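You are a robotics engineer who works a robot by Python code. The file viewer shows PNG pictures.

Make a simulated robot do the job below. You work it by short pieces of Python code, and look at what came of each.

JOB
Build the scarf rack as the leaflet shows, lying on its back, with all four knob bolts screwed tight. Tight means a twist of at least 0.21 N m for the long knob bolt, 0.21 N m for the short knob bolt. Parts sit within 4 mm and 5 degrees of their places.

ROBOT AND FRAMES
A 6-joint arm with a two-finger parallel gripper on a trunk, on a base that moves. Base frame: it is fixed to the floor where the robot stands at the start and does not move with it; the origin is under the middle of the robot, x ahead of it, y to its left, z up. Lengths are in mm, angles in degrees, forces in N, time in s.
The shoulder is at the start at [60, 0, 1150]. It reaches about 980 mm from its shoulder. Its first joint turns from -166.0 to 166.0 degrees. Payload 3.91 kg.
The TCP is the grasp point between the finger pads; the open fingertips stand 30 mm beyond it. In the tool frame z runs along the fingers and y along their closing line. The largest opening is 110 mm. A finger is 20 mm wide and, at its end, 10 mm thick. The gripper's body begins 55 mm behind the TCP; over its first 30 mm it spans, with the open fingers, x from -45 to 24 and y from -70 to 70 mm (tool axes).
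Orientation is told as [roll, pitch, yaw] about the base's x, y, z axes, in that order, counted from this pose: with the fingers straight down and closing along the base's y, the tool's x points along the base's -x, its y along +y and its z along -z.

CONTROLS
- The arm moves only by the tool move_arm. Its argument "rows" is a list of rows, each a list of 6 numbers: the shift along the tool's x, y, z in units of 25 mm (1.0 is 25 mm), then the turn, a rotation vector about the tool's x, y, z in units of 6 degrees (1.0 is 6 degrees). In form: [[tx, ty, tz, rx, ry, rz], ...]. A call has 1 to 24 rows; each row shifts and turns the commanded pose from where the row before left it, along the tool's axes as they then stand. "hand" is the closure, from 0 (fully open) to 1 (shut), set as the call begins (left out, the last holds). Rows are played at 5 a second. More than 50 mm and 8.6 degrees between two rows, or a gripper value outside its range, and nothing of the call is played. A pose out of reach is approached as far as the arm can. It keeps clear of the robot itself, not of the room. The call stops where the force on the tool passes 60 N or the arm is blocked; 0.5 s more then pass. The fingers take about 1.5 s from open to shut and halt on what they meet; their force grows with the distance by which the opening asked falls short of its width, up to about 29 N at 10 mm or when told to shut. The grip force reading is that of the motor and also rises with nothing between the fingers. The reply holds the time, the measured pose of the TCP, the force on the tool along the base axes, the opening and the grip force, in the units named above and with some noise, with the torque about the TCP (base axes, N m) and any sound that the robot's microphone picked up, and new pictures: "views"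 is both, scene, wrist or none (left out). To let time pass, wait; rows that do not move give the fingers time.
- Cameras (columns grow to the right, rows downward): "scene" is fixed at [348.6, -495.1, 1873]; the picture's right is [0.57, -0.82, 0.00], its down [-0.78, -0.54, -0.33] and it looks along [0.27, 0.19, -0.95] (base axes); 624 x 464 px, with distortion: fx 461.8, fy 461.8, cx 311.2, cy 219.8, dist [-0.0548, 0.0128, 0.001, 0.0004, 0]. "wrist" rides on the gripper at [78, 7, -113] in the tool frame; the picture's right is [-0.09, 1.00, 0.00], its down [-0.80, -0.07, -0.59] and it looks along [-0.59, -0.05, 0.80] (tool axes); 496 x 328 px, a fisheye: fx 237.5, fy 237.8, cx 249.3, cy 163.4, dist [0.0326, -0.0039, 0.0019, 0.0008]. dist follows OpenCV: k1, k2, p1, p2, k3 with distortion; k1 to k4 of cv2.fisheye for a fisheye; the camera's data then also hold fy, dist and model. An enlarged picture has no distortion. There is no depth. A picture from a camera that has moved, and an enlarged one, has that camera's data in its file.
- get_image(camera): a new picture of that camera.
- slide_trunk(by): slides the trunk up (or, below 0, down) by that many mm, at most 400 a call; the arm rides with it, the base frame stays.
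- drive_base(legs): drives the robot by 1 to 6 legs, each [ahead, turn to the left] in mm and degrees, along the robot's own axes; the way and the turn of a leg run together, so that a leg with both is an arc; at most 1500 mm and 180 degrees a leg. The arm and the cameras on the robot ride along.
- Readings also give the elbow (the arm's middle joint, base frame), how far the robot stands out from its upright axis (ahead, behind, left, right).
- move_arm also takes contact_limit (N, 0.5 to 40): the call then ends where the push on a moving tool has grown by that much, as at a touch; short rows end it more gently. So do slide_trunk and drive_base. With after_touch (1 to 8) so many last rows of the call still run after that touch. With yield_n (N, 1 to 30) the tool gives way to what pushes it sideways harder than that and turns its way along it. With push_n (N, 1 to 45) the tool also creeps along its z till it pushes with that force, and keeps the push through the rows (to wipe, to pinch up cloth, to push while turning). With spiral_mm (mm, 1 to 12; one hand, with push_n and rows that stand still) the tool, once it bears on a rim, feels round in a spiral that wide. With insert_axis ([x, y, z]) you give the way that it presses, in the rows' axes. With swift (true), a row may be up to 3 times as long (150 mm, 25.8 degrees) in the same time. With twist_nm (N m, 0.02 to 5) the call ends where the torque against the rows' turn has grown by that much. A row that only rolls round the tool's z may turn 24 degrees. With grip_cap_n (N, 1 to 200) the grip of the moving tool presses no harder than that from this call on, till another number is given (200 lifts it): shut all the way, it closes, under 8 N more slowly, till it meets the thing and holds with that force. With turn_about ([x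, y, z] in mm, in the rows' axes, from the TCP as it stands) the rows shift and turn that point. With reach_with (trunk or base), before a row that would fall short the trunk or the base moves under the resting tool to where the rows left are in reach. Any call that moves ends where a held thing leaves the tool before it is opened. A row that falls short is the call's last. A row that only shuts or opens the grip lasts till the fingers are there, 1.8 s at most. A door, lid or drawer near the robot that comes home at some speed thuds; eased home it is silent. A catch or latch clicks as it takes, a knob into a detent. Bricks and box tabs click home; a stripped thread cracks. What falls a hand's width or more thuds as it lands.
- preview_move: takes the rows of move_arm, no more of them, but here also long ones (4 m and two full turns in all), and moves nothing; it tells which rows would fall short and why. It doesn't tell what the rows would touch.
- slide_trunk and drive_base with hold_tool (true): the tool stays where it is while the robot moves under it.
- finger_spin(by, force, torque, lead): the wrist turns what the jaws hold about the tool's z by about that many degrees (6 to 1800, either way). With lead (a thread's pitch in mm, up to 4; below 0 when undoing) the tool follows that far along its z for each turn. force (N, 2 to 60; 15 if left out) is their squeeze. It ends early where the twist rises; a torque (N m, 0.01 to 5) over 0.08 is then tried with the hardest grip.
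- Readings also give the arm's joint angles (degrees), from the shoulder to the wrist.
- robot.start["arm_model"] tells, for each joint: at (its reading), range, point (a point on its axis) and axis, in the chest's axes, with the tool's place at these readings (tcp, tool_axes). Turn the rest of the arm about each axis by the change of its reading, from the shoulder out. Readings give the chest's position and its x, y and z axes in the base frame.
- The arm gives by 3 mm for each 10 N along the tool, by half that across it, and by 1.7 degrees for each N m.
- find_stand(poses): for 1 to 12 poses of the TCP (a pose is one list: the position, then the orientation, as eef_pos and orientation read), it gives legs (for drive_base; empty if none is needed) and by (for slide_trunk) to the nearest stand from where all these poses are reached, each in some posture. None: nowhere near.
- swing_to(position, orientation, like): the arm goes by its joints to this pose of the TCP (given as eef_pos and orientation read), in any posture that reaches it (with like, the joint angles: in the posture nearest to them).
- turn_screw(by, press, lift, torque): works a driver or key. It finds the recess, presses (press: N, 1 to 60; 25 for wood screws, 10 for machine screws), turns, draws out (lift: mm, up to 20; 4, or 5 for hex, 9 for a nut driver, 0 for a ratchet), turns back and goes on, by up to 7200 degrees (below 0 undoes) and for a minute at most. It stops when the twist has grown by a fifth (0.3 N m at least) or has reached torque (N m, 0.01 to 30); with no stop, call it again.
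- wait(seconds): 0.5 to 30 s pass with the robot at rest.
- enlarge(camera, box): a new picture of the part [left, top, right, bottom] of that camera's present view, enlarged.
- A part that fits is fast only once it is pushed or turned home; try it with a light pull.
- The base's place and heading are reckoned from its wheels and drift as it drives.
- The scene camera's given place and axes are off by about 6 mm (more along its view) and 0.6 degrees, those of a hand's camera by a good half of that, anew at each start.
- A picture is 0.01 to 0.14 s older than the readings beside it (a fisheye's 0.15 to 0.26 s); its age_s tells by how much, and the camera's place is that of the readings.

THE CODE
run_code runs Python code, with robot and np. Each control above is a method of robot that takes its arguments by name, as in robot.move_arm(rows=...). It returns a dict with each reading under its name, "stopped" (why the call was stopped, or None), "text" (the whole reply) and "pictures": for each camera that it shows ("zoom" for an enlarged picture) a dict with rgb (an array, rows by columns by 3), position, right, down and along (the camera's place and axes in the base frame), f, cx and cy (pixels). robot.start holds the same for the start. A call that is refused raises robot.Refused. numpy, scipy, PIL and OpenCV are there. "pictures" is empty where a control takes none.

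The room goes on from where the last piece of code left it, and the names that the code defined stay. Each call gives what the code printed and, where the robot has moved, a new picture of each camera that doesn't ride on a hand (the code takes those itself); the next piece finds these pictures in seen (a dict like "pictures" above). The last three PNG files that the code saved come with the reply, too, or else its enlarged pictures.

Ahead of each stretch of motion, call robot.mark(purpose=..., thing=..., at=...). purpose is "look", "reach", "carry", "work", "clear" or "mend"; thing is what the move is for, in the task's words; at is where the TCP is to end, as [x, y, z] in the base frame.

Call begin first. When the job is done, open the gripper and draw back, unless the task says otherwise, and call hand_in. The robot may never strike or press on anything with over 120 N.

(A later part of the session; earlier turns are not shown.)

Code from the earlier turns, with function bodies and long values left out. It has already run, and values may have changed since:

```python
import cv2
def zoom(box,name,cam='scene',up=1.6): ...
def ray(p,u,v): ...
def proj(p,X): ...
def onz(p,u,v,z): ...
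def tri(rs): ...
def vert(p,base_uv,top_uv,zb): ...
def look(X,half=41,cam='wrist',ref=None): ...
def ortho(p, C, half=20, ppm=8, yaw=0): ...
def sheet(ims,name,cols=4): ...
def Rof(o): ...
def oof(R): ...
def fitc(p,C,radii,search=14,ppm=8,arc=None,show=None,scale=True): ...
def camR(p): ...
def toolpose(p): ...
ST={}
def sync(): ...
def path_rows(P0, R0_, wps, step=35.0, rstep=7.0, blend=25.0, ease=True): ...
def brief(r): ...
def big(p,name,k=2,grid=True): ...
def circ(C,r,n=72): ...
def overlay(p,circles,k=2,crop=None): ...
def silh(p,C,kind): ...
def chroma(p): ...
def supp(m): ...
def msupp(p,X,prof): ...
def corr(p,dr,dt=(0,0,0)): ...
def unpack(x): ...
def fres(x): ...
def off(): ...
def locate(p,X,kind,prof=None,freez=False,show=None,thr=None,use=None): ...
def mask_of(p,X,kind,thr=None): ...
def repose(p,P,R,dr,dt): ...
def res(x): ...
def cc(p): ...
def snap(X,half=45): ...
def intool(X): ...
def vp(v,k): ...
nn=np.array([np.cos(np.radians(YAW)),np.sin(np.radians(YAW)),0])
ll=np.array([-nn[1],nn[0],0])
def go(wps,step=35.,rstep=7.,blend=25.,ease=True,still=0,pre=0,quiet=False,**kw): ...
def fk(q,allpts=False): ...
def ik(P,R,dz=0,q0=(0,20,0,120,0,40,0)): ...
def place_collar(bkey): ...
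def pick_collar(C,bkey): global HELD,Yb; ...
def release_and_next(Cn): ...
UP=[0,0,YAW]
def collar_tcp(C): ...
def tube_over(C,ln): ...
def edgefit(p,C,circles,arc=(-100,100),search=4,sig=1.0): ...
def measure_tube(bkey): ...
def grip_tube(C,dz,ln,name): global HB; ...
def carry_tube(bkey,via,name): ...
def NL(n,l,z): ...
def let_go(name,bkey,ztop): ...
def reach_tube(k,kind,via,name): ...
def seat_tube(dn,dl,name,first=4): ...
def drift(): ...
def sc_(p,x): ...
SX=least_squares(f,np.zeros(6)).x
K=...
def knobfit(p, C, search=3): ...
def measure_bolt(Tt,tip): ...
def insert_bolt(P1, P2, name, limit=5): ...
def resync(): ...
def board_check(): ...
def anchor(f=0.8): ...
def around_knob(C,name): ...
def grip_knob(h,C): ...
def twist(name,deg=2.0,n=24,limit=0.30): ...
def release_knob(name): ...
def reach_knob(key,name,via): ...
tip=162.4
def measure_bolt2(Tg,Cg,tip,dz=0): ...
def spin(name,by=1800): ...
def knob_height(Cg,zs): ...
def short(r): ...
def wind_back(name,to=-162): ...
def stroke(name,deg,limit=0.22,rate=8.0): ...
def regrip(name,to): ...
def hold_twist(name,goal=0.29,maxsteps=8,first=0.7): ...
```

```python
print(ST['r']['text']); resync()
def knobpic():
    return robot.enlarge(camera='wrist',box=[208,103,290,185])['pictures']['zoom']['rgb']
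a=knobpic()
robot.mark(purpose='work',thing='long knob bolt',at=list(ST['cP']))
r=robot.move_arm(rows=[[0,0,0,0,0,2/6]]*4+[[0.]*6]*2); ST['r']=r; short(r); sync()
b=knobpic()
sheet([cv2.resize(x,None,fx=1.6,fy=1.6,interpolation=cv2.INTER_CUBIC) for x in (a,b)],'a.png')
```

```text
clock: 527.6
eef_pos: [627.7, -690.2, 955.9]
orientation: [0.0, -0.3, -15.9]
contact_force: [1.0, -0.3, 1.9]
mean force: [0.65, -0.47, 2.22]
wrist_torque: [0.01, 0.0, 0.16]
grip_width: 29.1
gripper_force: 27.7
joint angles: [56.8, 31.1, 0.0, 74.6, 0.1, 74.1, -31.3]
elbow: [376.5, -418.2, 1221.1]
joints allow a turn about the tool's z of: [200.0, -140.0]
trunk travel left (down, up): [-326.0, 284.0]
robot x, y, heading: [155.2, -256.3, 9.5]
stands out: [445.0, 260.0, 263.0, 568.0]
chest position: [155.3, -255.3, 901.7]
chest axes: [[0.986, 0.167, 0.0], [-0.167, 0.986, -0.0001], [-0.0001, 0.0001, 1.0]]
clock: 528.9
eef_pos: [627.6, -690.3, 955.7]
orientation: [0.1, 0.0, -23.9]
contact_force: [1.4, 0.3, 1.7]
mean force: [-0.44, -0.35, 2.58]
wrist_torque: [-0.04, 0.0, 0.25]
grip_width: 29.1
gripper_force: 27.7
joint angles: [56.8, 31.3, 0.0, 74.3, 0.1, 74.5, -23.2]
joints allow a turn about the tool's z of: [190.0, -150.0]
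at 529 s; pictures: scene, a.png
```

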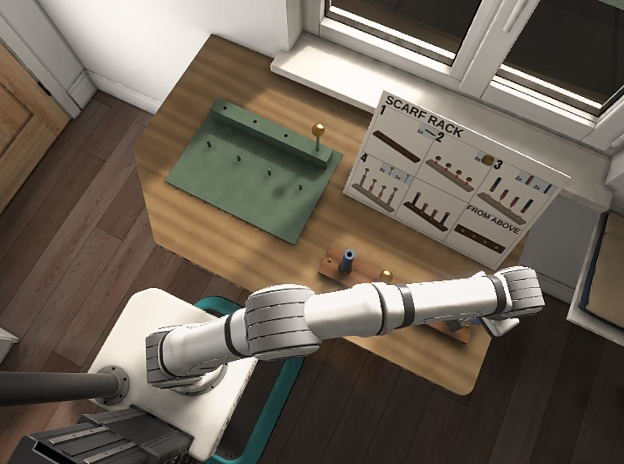

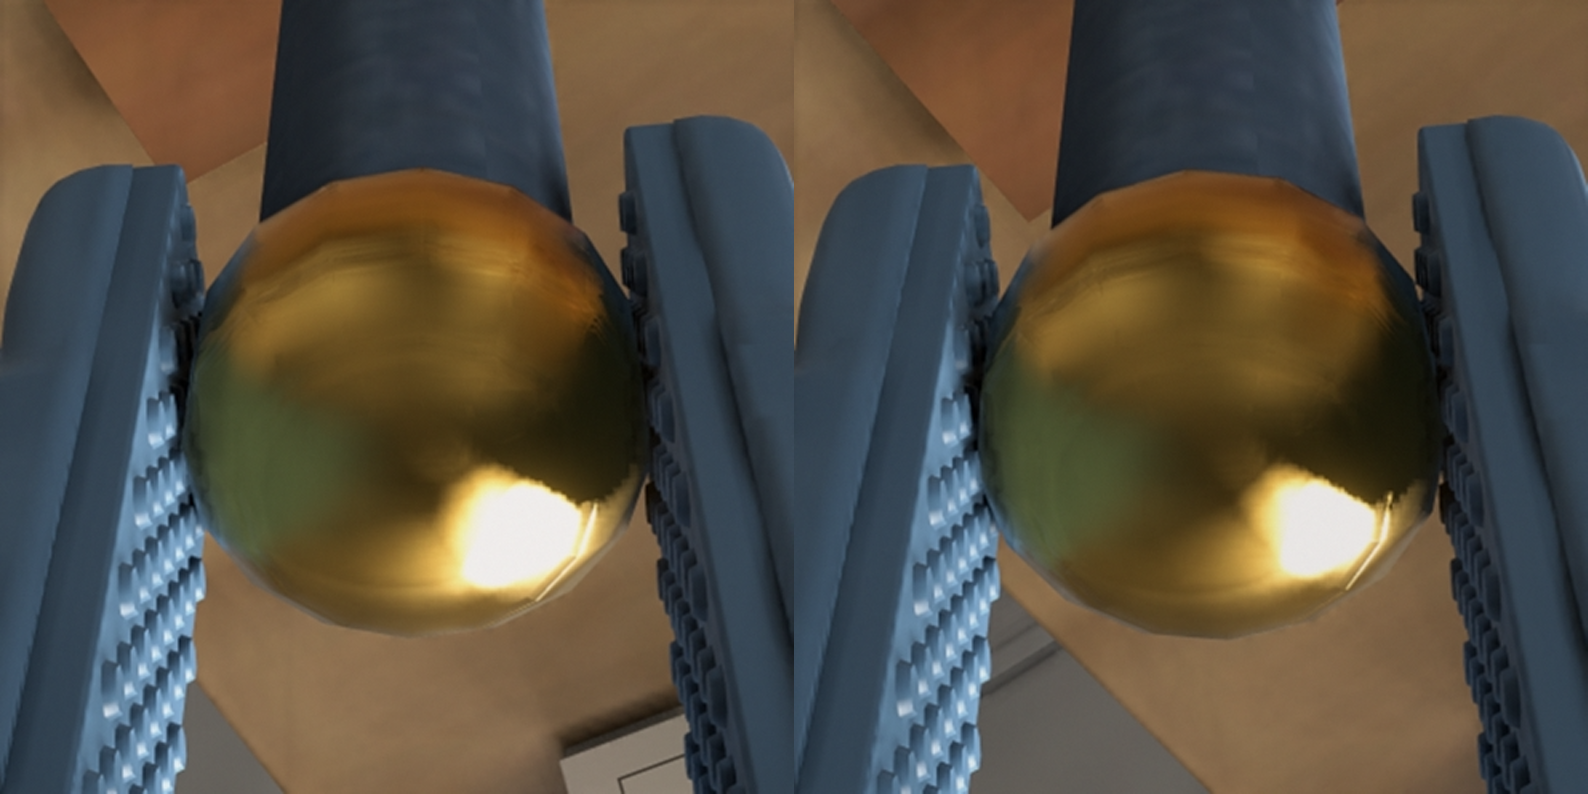

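```python
a=knobpic(); y0=oof(ST['R'])[2]
r=twist('long knob bolt',deg=6,n=5,limit=0.15)
b=knobpic(); print('hand turned',y0-oof(ST['R'])[2])
sheet([cv2.resize(x,None,fx=1.6,fy=1.6,interpolation=cv2.INTER_CUBIC) for x in (a,b)],'a.png')
board_check();
```

```text
clock: 530.3
eef_pos: [627.6, -690.5, 954.7]
orientation: [0.1, -0.1, -43.6]
contact_force: [0.1, -0.4, 0.9]
wrist_torque: [0.01, -0.02, -0.16]
grip_width: 29.0
gripper_force: 28.1
joint angles: [56.8, 31.2, 0.0, 74.5, 0.0, 74.3, -3.6]
joints allow a turn about the tool's z of: [170.0, -160.0]
stopped in row 5: the torque grew by the amount asked; the commanded pose is now the measured one
(array([ 626.58, -689.23,  954.98]), array([  0.13,   0.  , -43.55]))
hand turned 19.670302673391898
board ends moved [(0.82, array([ 0.2 , -1.59])), (0.71, array([-1.  , -2.09]))]
at 530 s; pictures: scene, a.png
```

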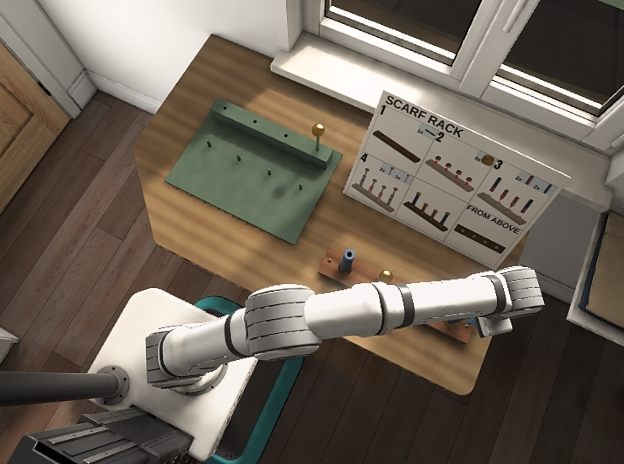

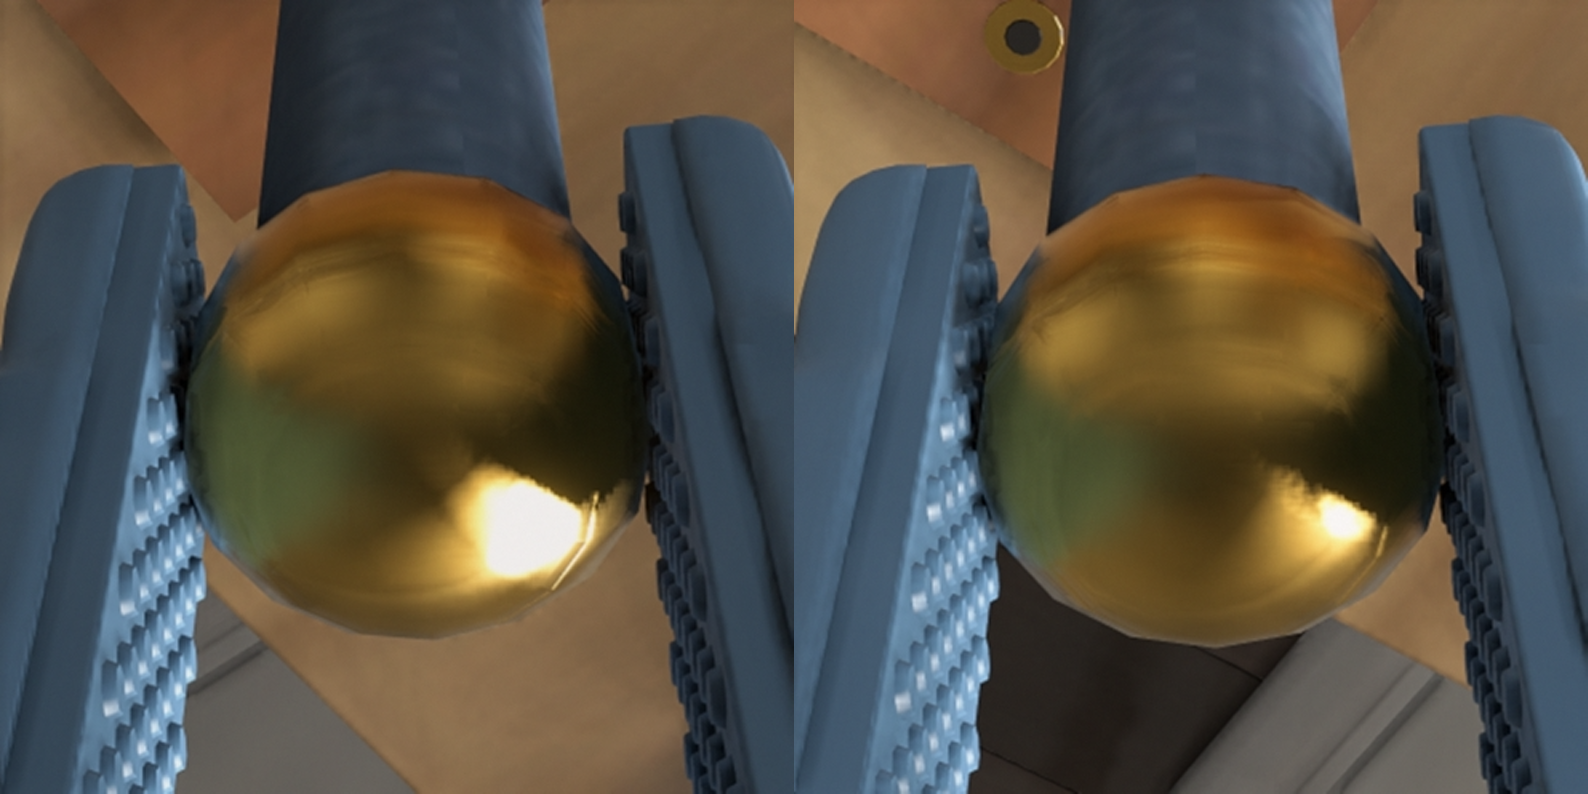

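```python
release_knob('long knob bolt')
P=ST['cP']; k=K['k4']
C=reach_knob('k4','long knob bolt',[(P+[0,0,62],None),(NL(670,k@ll-12,1012),UP)])
zz=board_check(); big(zz,'b.png',1.5)
```

```text
t 535.5 cmd [ 795.8 -202.2  987.4] cam-cmd [-0.28 -0.18 -0.22] eef-cmd [ 0.5 -0.1 -1.1] o [0.11 0.15 8.9 ] F [0.4, -0.5, -0.3] [0.08, 0.25, 0.28] T [0.01, 0.03, 0.0] w 55.3 0.0 rows 21
drift [-0.34 -0.59  0.29]
[ 796.  -202.   935.4] [ 795.8 -202.2  935.4]
board ends moved [(0.84, array([ 0.2 , -1.59])), (0.76, array([-1.  , -2.09]))]
at 536 s; pictures: scene, a.png, b.png
```

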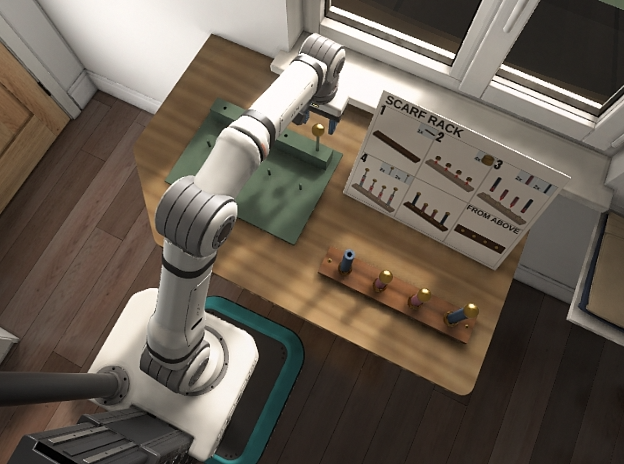

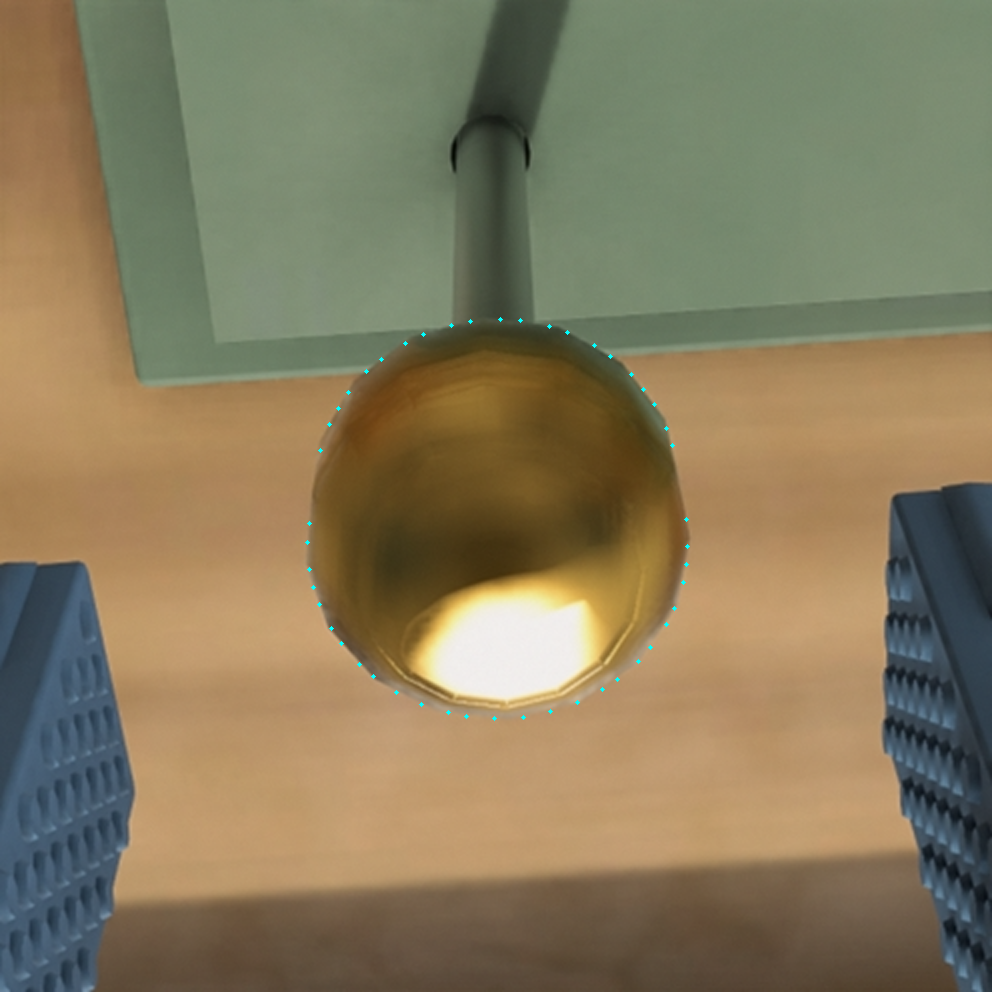

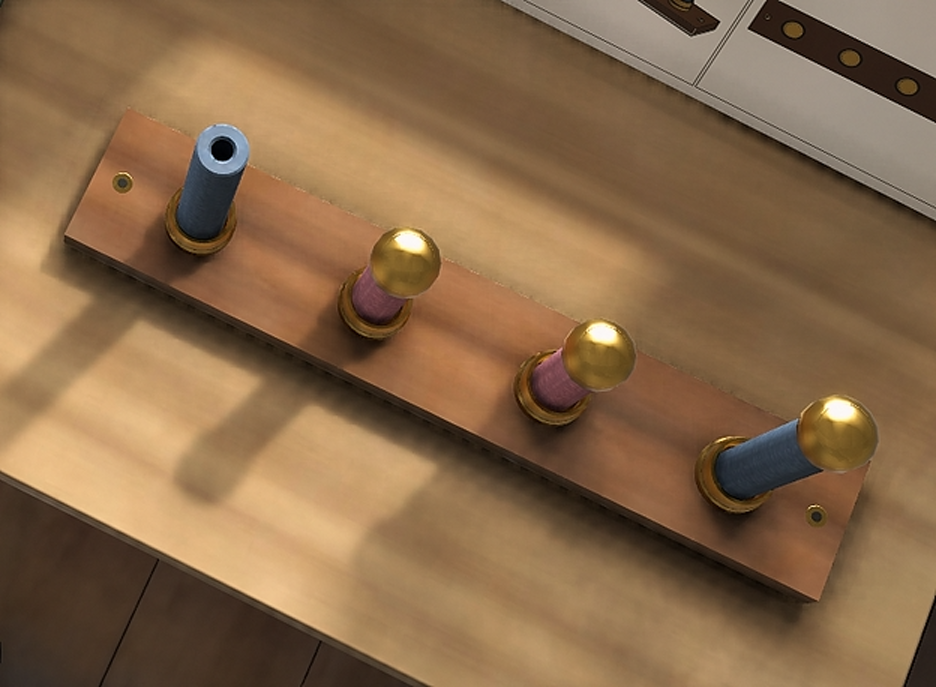

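```python
Tt=onz(sc_(zz,SX),223/1.5,148/1.5,937.5); print(Tt)
Tt=(Tt+np.array([587.6,-422.8,937.5]))/2
h=around_knob(C-0.3*nn,'long knob bolt')
assert np.abs(h[:2]).max()<2.5
grip_knob(h,C)
P=ST['cP']; T=Tt+[0,0,tip+9]
robot.mark(purpose='carry',thing='long knob bolt',at=list(Tt+[0,0,25]))
go([(P+[0,0,85],None),(NL(630,-400,1120),None),(T+[0,0,20],None),(T,None)],blend=25,step=40,still=5)
d,T2,C2=measure_bolt2(Tt,np.r_[Tt[:2],821],tip,dz=-drift()[2]*0.8)
```

```text
[ 587.38 -423.63  937.5 ]
t 536.6 cmd [ 795.7  -202.05  949.4 ] cam-cmd [-1.21  1.25 -0.21] eef-cmd [ 1.5   1.95 -0.5 ] o [0.11 0.37 8.87] F [-0.6, 0.1, 0.5] [-0.1, -0.11, 0.14] T [-0.02, -0.02, 0.0] w 55.3 0.0 rows 5
[ 795.3  -202.05  935.4 ] [ 0.31  0.04 14.  ] [-0.31  1.15  0.59]
t 538.4 cmd [ 795.46 -202.05  949.4 ] cam-cmd [-1.23  0.77 -0.09] eef-cmd [ 1.44  1.45 -0.4 ] o [0.11 0.35 8.86] F [0.7, -0.3, 0.8] [0.18, -0.31, 0.66] T [0.01, 0.01, 0.02] w 29.2 28.7 rows 5
in hand [-0.4  -0.22 14.  ]
t 542.1 cmd [ 587.49 -423.22 1108.9 ] cam-cmd [-2.29  1.94 -0.8 ] eef-cmd [ 0.11  1.12 -1.1 ] o [0.11 0.21 8.91] F [-0.1, -0.2, -1.4] [-0.1, -0.08, -1.3] T [0.01, 0.03, 0.02] w 29.2 28.7 rows 18
tip off -2.0253319105504977 -1.0446942994588524 top [ 588.31 -424.13  937.5 ] collar [ 588.28 -424.42  821.  ] 
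shift to top 3.280418923760758 -0.30161057573216415 top to collar -0.06882704017002085 -0.28991313890495374 drift [-1.54  1.08  0.  ]
at 542 s; pictures: scene, a.png
```

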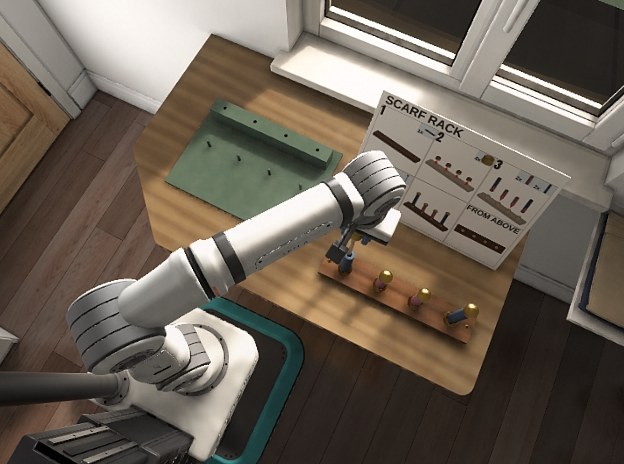

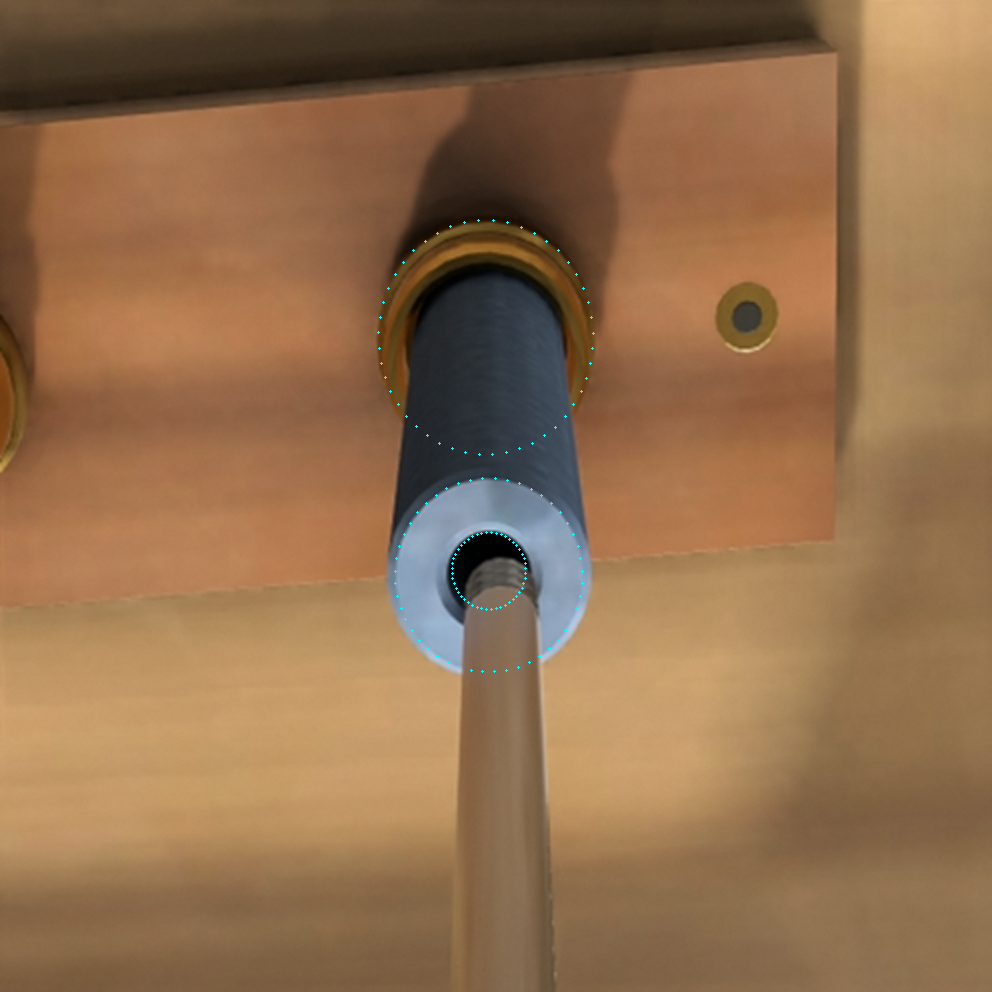

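```python
P=ST['cP'].copy()
go([(P+0.6*nn-1.5*ll+[0,0,-3],None)],step=5,ease=False)
r=insert_bolt(ST['cP']+[0,0,-13],np.array([587.7,-424.0,955.]),'long knob bolt')
big(snap(np.r_[ST['cP'][:2],910],65),'a.png',1)
```

```text
t 542.6 cmd [ 588.32 -424.6  1105.9 ] cam-cmd [-1.42  0.5  -1.03] eef-cmd [-0.02  1.   -0.1 ] o [0.16 0.31 8.92] F [0.2, 0.1, -1.0]  T [0.02, -0.01, -0.02] w 29.2 28.3 rows 1
stopped in row 20: the force on the tool changed by as much as was asked; the commanded pose now lies on the row's line, as far along as the tool got rows 4 8 9
clock: 550.1
eef_pos: [588.5, -423.3, 961.3]
orientation: [0.0, 0.3, 8.8]
contact_force: [-0.2, 0.6, -2.8]
wrist_torque: [0.04, 0.0, 0.03]
grip_width: 29.2
gripper_force: 28.6
joint angles: [35.0, 4.2, 0.0, 112.3, -0.1, 63.9, -34.3]
elbow: [272.7, -274.5, 1294.4]
joints allow a turn about the tool's z of: [200.0, -130.0]
trunk travel left (down, up): [-326.0, 284.0]
robot x, y, heading: [155.2, -256.3, 9.5]
stands out: [456.0, 260.0, 263.0, 294.0]
chest position: [155.5, -255.3, 901.6]
chest axes: [[0.986, 0.167, -0.0002], [-0.167, 0.986, 0.0], [0.0002, 0.0, 1.0]]
stopped in row 20: the force on the tool changed by as much as was asked; the commanded pose now lies on the row's line, as far along as the tool got
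cam [ 586.73 -422.54  961.86] [0.12 0.24 8.93] cmd [ 587.7  -424.    962.53]
at 550 s; pictures: scene, a.png
```

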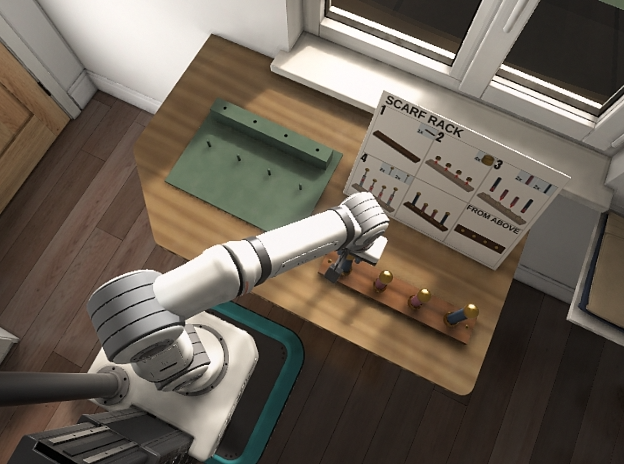

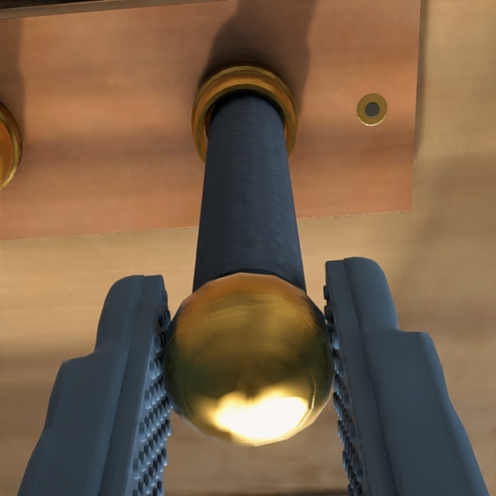

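```python
resync()
r=spin('long knob bolt')
knob_height(np.array([587.2,-423.3,820.]),(941,944,947))
```

```text
clock: 610.2
eef_pos: [589.2, -422.2, 957.2]
orientation: [-0.3, 0.8, -171.4]
contact_force: [-0.1, -0.3, -0.5]
mean force: [0.09, 0.22, -0.11]
wrist_torque: [0.0, 0.0, -0.01]
grip_width: 45.3
gripper_force: 0.1
joint angles: [35.4, 4.0, 0.0, 113.0, 0.8, 62.6, 145.3]
fingers rolled: 1080.0
strokes: 7
board ends moved [(0.93, array([-0.41, -2.  ])), (0.79, array([-2.58, -2.17]))]
collar [ 585.61 -423.11  820.  ] [ -3.33   0.52 138.31]
941 [ 585.01 -423.51  941.  ] [-2.49  0.1  17.31]
944 [ 586.61 -422.91  944.  ] [-0.78 -0.27 14.34]
947 [ 587.81 -422.11  947.  ] [ 0.57 -0.9  11.36]
at 610 s; pictures: scene, a.png
```

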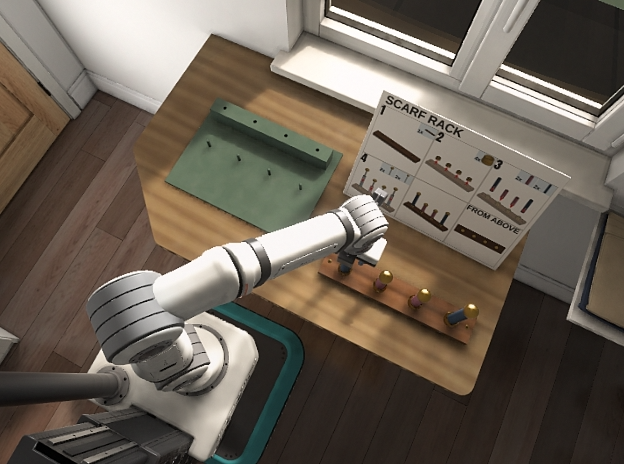

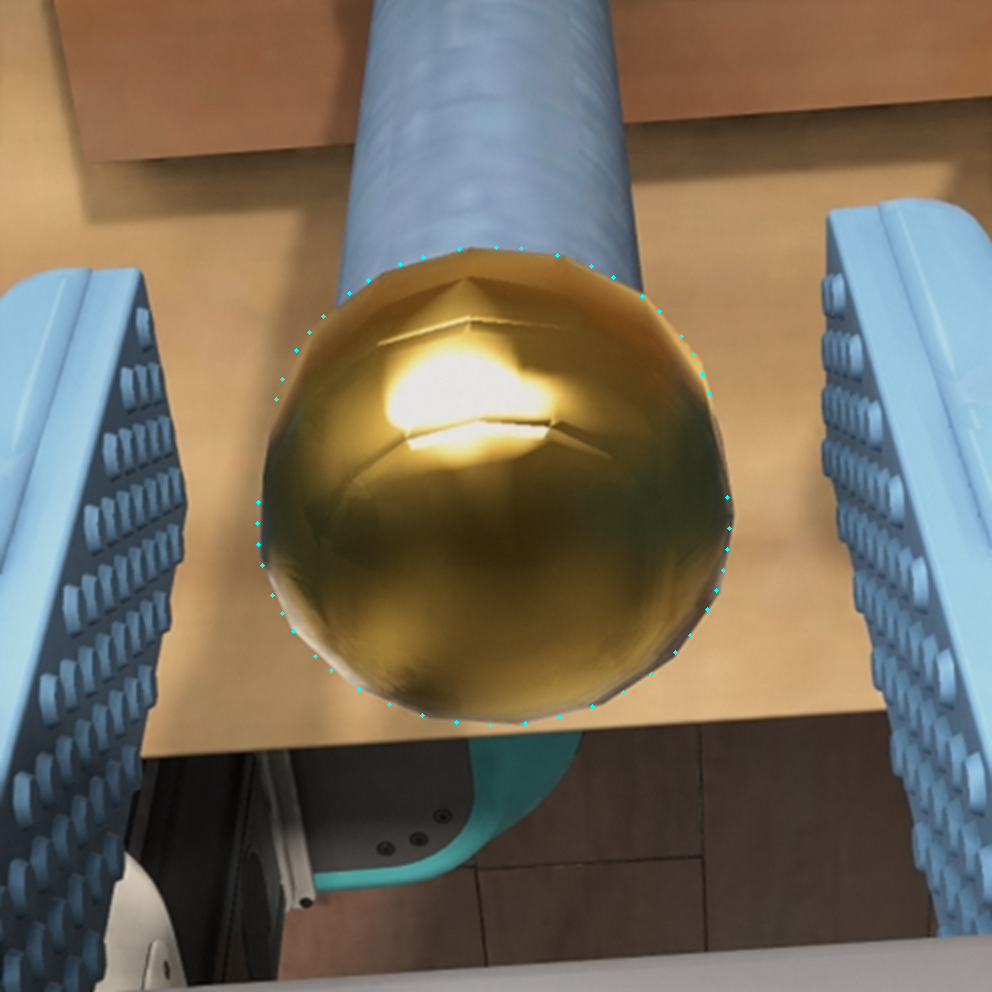

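```python
wind_back('long knob bolt')
C3,im=knobfit(snap(np.array([586.8,-423,944.]),50),np.array([586.8,-423,944.]),search=4); h=intool(C3); print(h)
assert np.abs(h[:2]).max()<3
robot.mark(purpose='work',thing='long knob bolt',at=list(ST['cP']))
r=robot.move_arm(rows=[[0.7*h[0]/25,0.8*h[1]/25,0,0,0,0]]+[[0.]*6]*3,hand=1.0,grip_cap_n=15); print(r['grip_width'],r['gripper_force'],r['mean force'])
r=stroke('long knob bolt',160)
if not r['stopped']: r=stroke('long knob bolt',160)
board_check();
```

```text
(array([ 587.31, -422.69,  957.31]), array([  0.34,  -0.11, 136.31])) [35.0, 4.3, 0.0, 112.7, -0.2, 63.1, -161.6] [589.2, -422.2, 956.7] [ 587.26 -423.17  958.34]
[-1.26 -0.48 14.34]
29.2 13.3 [-0.03, -0.3, 0.53]
clock: 620.2
eef_pos: [589.2, -423.2, 958.6]
orientation: [-0.3, -0.4, -24.0]
contact_force: [5.0, -5.8, 0.6]
wrist_torque: [-0.01, -0.15, 0.0]
grip_width: 29.4
gripper_force: 14.1
joint angles: [34.9, 4.0, 0.0, 113.0, -0.3, 62.6, -1.0]
joints allow a turn about the tool's z of: [170.0, -170.0]
(array([ 587.67, -423.69,  957.75]), array([ -0.27,  -0.45, -24.18]))
clock: 624.5
eef_pos: [587.2, -422.9, 957.9]
orientation: [0.2, -0.3, 175.7]
contact_force: [2.3, -1.4, -0.1]
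wrist_torque: [-0.16, -0.04, 0.03]
grip_width: 29.2
gripper_force: 13.9
joint angles: [34.9, 4.2, 0.0, 112.9, -0.3, 63.1, 159.0]
joints allow a turn about the tool's z of: [10.0, -330.0]
(array([ 586.61, -422.47,  957.2 ]), array([  0.07,  -0.3 , 175.85]))
board ends moved [(0.93, array([-0.41, -2.  ])), (0.79, array([-2.58, -2.17]))]
at 624 s; pictures: scene, 518_zoom.png, 524_zoom.png
```

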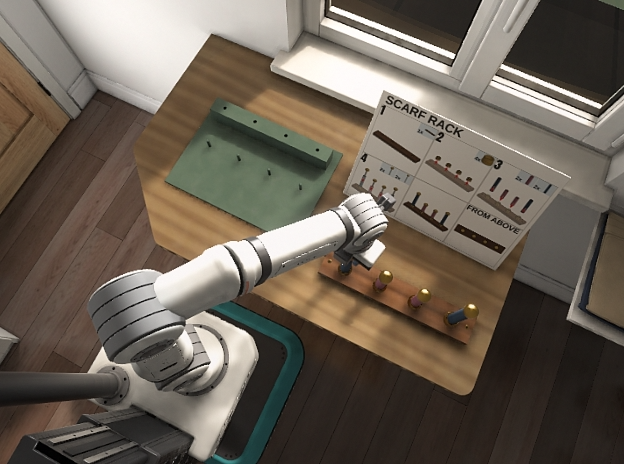

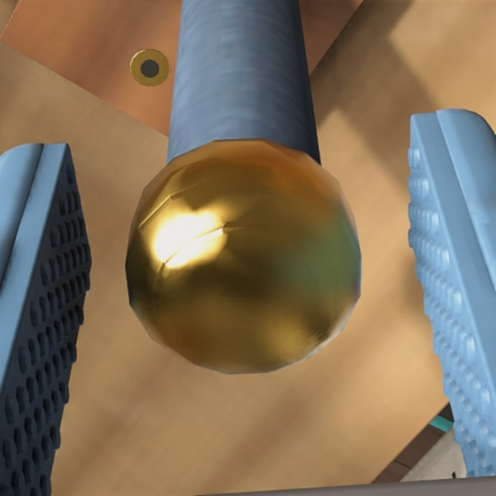

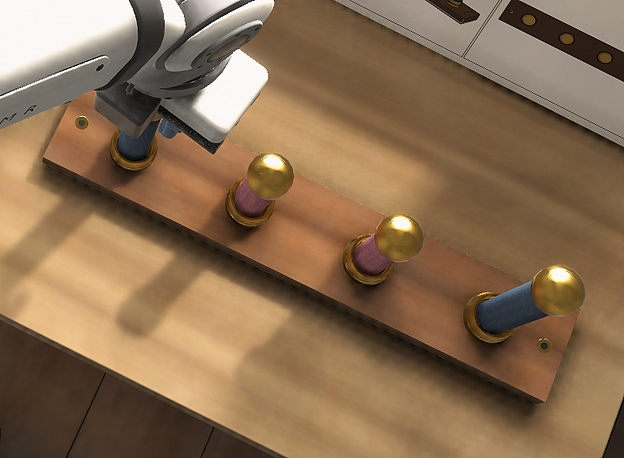

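```python
robot.mark(purpose='work',thing='long knob bolt',at=list(ST['cP']))
j6=ST['r']['joint angles'][-1]; tot=j6+110; n=int(np.ceil(tot/23.5))
r=robot.move_arm(rows=[[0.]*6]*2+[[0,0,0,0,0,-tot/n/6]]*n,hand=0.64,grip_cap_n=200)
r=robot.move_arm(rows=[[0.]*6],hand=1.0); ST['r']=r; short(r); sync()
r=stroke('long knob bolt',144,limit=0.33,rate=6.0)
board_check();
```

```text
clock: 628.5
eef_pos: [587.4, -422.5, 957.8]
orientation: [0.0, 0.1, 85.3]
contact_force: [2.1, 0.9, 0.4]
mean force: [1.03, 0.06, -0.67]
wrist_torque: [0.02, -0.19, 0.0]
grip_width: 29.1
gripper_force: 28.6
joint angles: [34.9, 4.1, 0.0, 112.8, -0.1, 63.0, -110.6]
joints allow a turn about the tool's z of: [280.0, -60.0]
clock: 631.8
eef_pos: [587.1, -423.0, 957.7]
orientation: [-0.3, 0.1, 27.6]
contact_force: [0.0, -0.4, 1.4]
wrist_torque: [-0.04, -0.02, -0.23]
grip_width: 29.0
gripper_force: 28.8
joint angles: [34.9, 4.1, 0.0, 112.9, -0.4, 62.8, -52.7]
joints allow a turn about the tool's z of: [220.0, -120.0]
stopped in row 11: the torque grew by the amount asked; the commanded pose is now the measured one
(array([ 586.71, -422.02,  958.53]), array([-0.37,  0.16, 27.63]))
board ends moved [(0.9, array([-0.41, -2.  ])), (0.8, array([-2.58, -2.17]))]
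at 632 s; pictures: scene, 531_zoom.png
```

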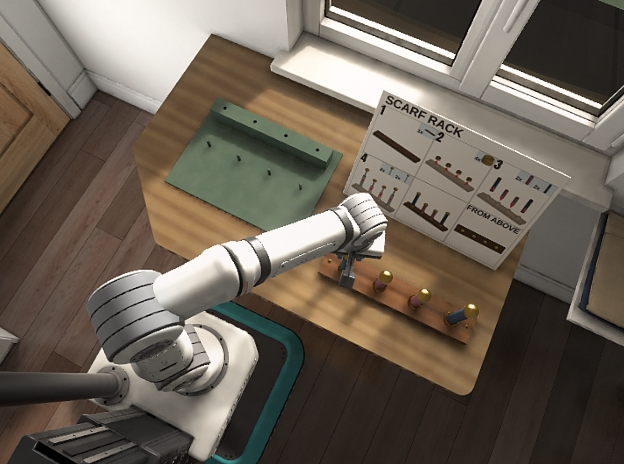

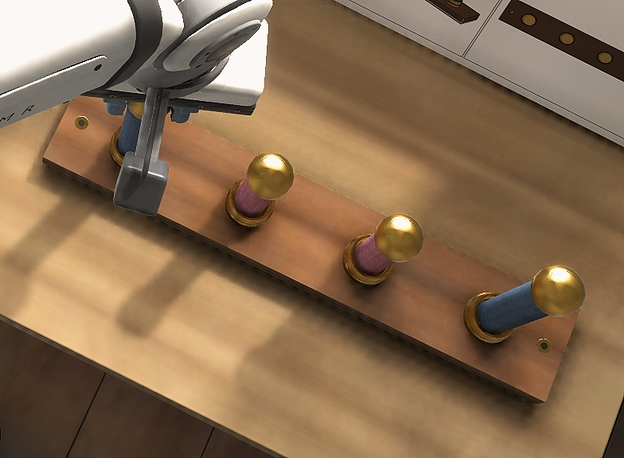

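```python
a=knobpic(); y0=oof(ST['R'])[2]
robot.mark(purpose='work',thing='long knob bolt',at=list(ST['cP']))
r=robot.move_arm(rows=[[0,0,0,0,0,2.5/6]]*4+[[0.]*6]*2); ST['r']=r; short(r); sync()
b=knobpic(); print('hand turned',y0-oof(ST['R'])[2])
sheet([cv2.resize(x,None,fx=1.6,fy=1.6,interpolation=cv2.INTER_CUBIC) for x in (a,b)],'a.png')
board_check();
```

```text
clock: 633.1
eef_pos: [588.2, -422.0, 957.7]
orientation: [-0.2, 0.3, 18.3]
contact_force: [2.0, 1.1, 0.3]
mean force: [1.64, 1.18, 0.24]
wrist_torque: [-0.01, -0.02, 0.21]
grip_width: 29.0
gripper_force: 28.9
joint angles: [34.9, 4.2, 0.0, 112.8, -0.3, 63.1, -43.6]
joints allow a turn about the tool's z of: [210.0, -130.0]
hand turned 9.22880279725348
board ends moved [(0.9, array([-0.41, -2.  ])), (0.8, array([-2.58, -2.17]))]
at 633 s; pictures: scene, a.png
```

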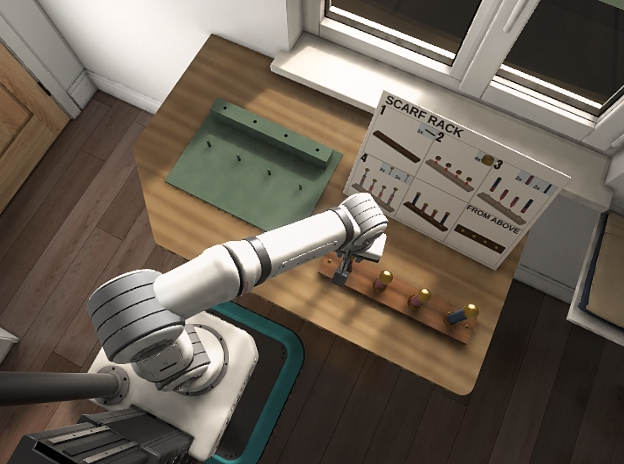

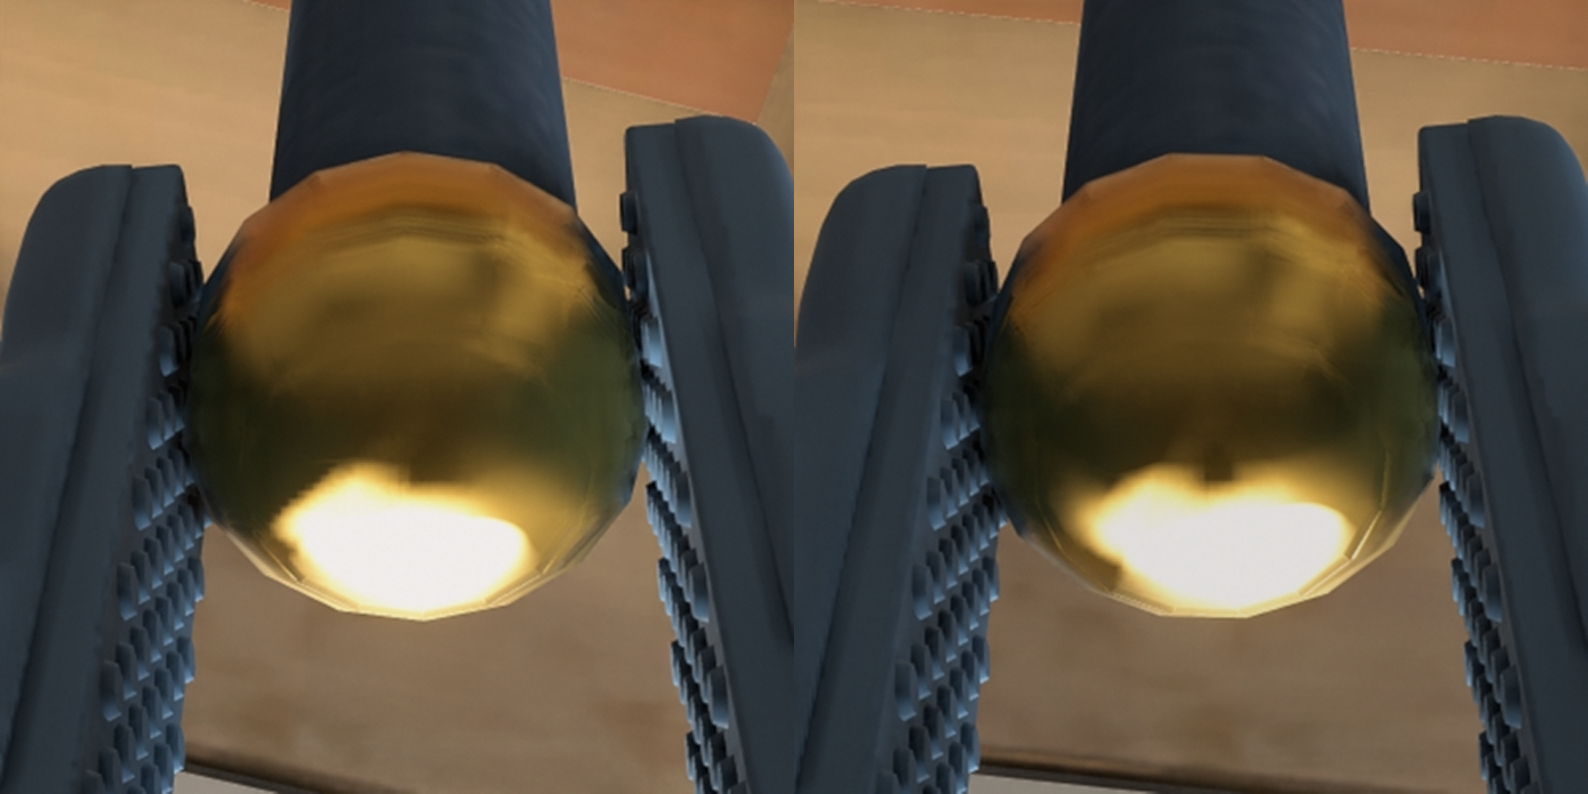

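```python
a=knobpic(); y0=oof(ST['R'])[2]
robot.mark(purpose='work',thing='long knob bolt',at=list(ST['cP']))
r=robot.move_arm(rows=[[0,0,0,0,0,5.625/6]]*4+[[0.]*6]*2); ST['r']=r; short(r); sync()
b=knobpic(); print('hand turned',y0-oof(ST['R'])[2])
sheet([cv2.resize(x,None,fx=1.6,fy=1.6,interpolation=cv2.INTER_CUBIC) for x in (a,b)],'a.png')
board_check();
```

```text
clock: 634.4
eef_pos: [587.8, -421.8, 957.6]
orientation: [-0.3, 0.2, -4.6]
contact_force: [0.4, 0.5, 1.3]
mean force: [0.17, 0.34, 0.69]
wrist_torque: [-0.02, -0.03, 0.16]
grip_width: 29.0
gripper_force: 29.3
joint angles: [34.8, 4.1, 0.0, 112.9, -0.5, 63.0, -20.4]
joints allow a turn about the tool's z of: [190.0, -150.0]
hand turned 22.899928311048967
board ends moved [(0.4, array([ -7.91, -13.06])), (0.81, array([-2.58, -2.17]))]
at 634 s; pictures: scene, a.png
```

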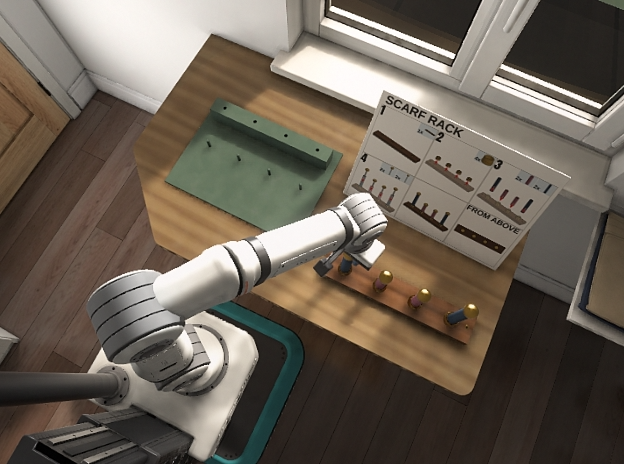

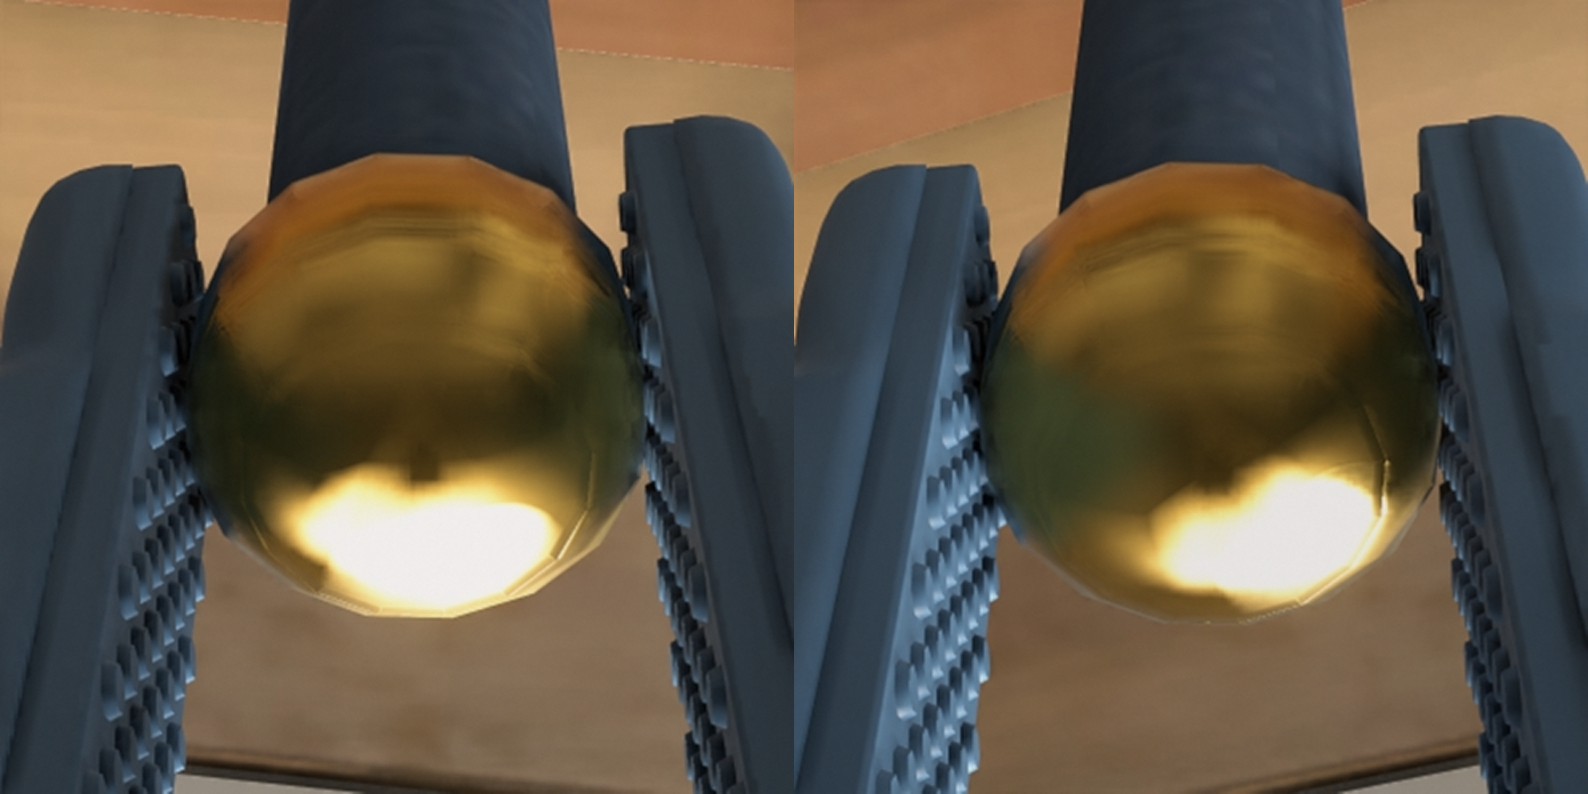

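```python
a=knobpic(); y0=oof(ST['R'])[2]
robot.mark(purpose='work',thing='long knob bolt',at=list(ST['cP']))
r=robot.move_arm(rows=[[0,0,0,0,0,0.35/6]]+[[0.]*6]*2); ST['r']=r; short(r); print(sync())
```

```text
clock: 635.1
eef_pos: [587.8, -421.8, 957.6]
orientation: [-0.5, 0.1, -4.6]
contact_force: [-0.3, -0.8, -0.9]
mean force: [0.02, 0.32, 0.75]
wrist_torque: [0.17, -0.01, 0.14]
grip_width: 29.1
gripper_force: 28.7
joint angles: [34.8, 4.1, 0.0, 112.9, -0.5, 63.0, -20.3]
joints allow a turn about the tool's z of: [190.0, -150.0]
(array([ 586.58, -422.95,  957.73]), array([-0.37,  0.16, -4.76]))
at 635 s; pictures: scene, 545_zoom.png
```

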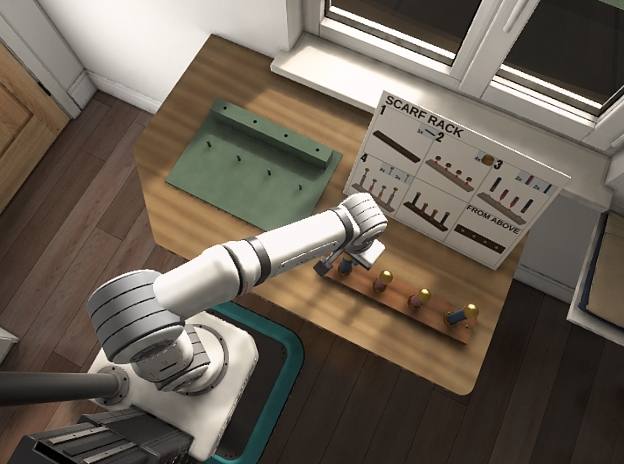

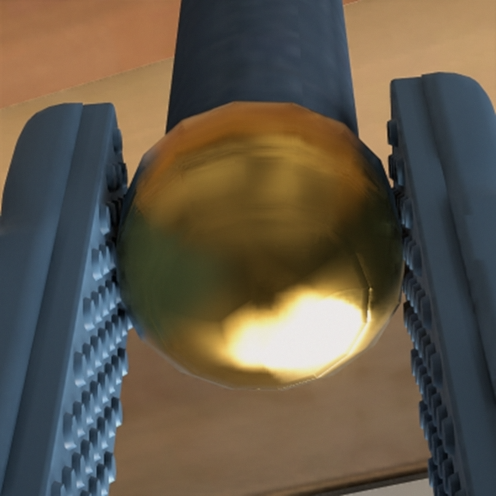

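```python
a=knobpic(); y0=oof(ST['R'])[2]
robot.mark(purpose='work',thing='long knob bolt',at=list(ST['cP']))
r=robot.move_arm(rows=[[0,0,0.6/25,0,0,2/6]]*3+[[0,0,0,0,0,2/6]]*2+[[0.]*6]*2); ST['r']=r; short(r); print(sync())
b=knobpic(); print('hand turned',y0-oof(ST['R'])[2])
sheet([cv2.resize(x,None,fx=1.6,fy=1.6,interpolation=cv2.INTER_CUBIC) for x in (a,b)],'a.png')
```

```text
clock: 636.6
eef_pos: [588.0, -421.7, 957.3]
orientation: [-0.3, 0.2, -14.3]
contact_force: [0.4, 0.2, 3.1]
mean force: [0.25, -0.26, 2.88]
wrist_torque: [0.0, 0.0, 0.31]
grip_width: 29.1
gripper_force: 29.0
joint angles: [34.9, 4.2, 0.0, 112.9, -0.4, 63.0, -10.8]
joints allow a turn about the tool's z of: [180.0, -160.0]
(array([ 587.07, -422.17,  956.78]), array([ -0.29,   0.04, -14.21]))
hand turned 9.455840935769018
at 637 s; pictures: scene, a.png
```

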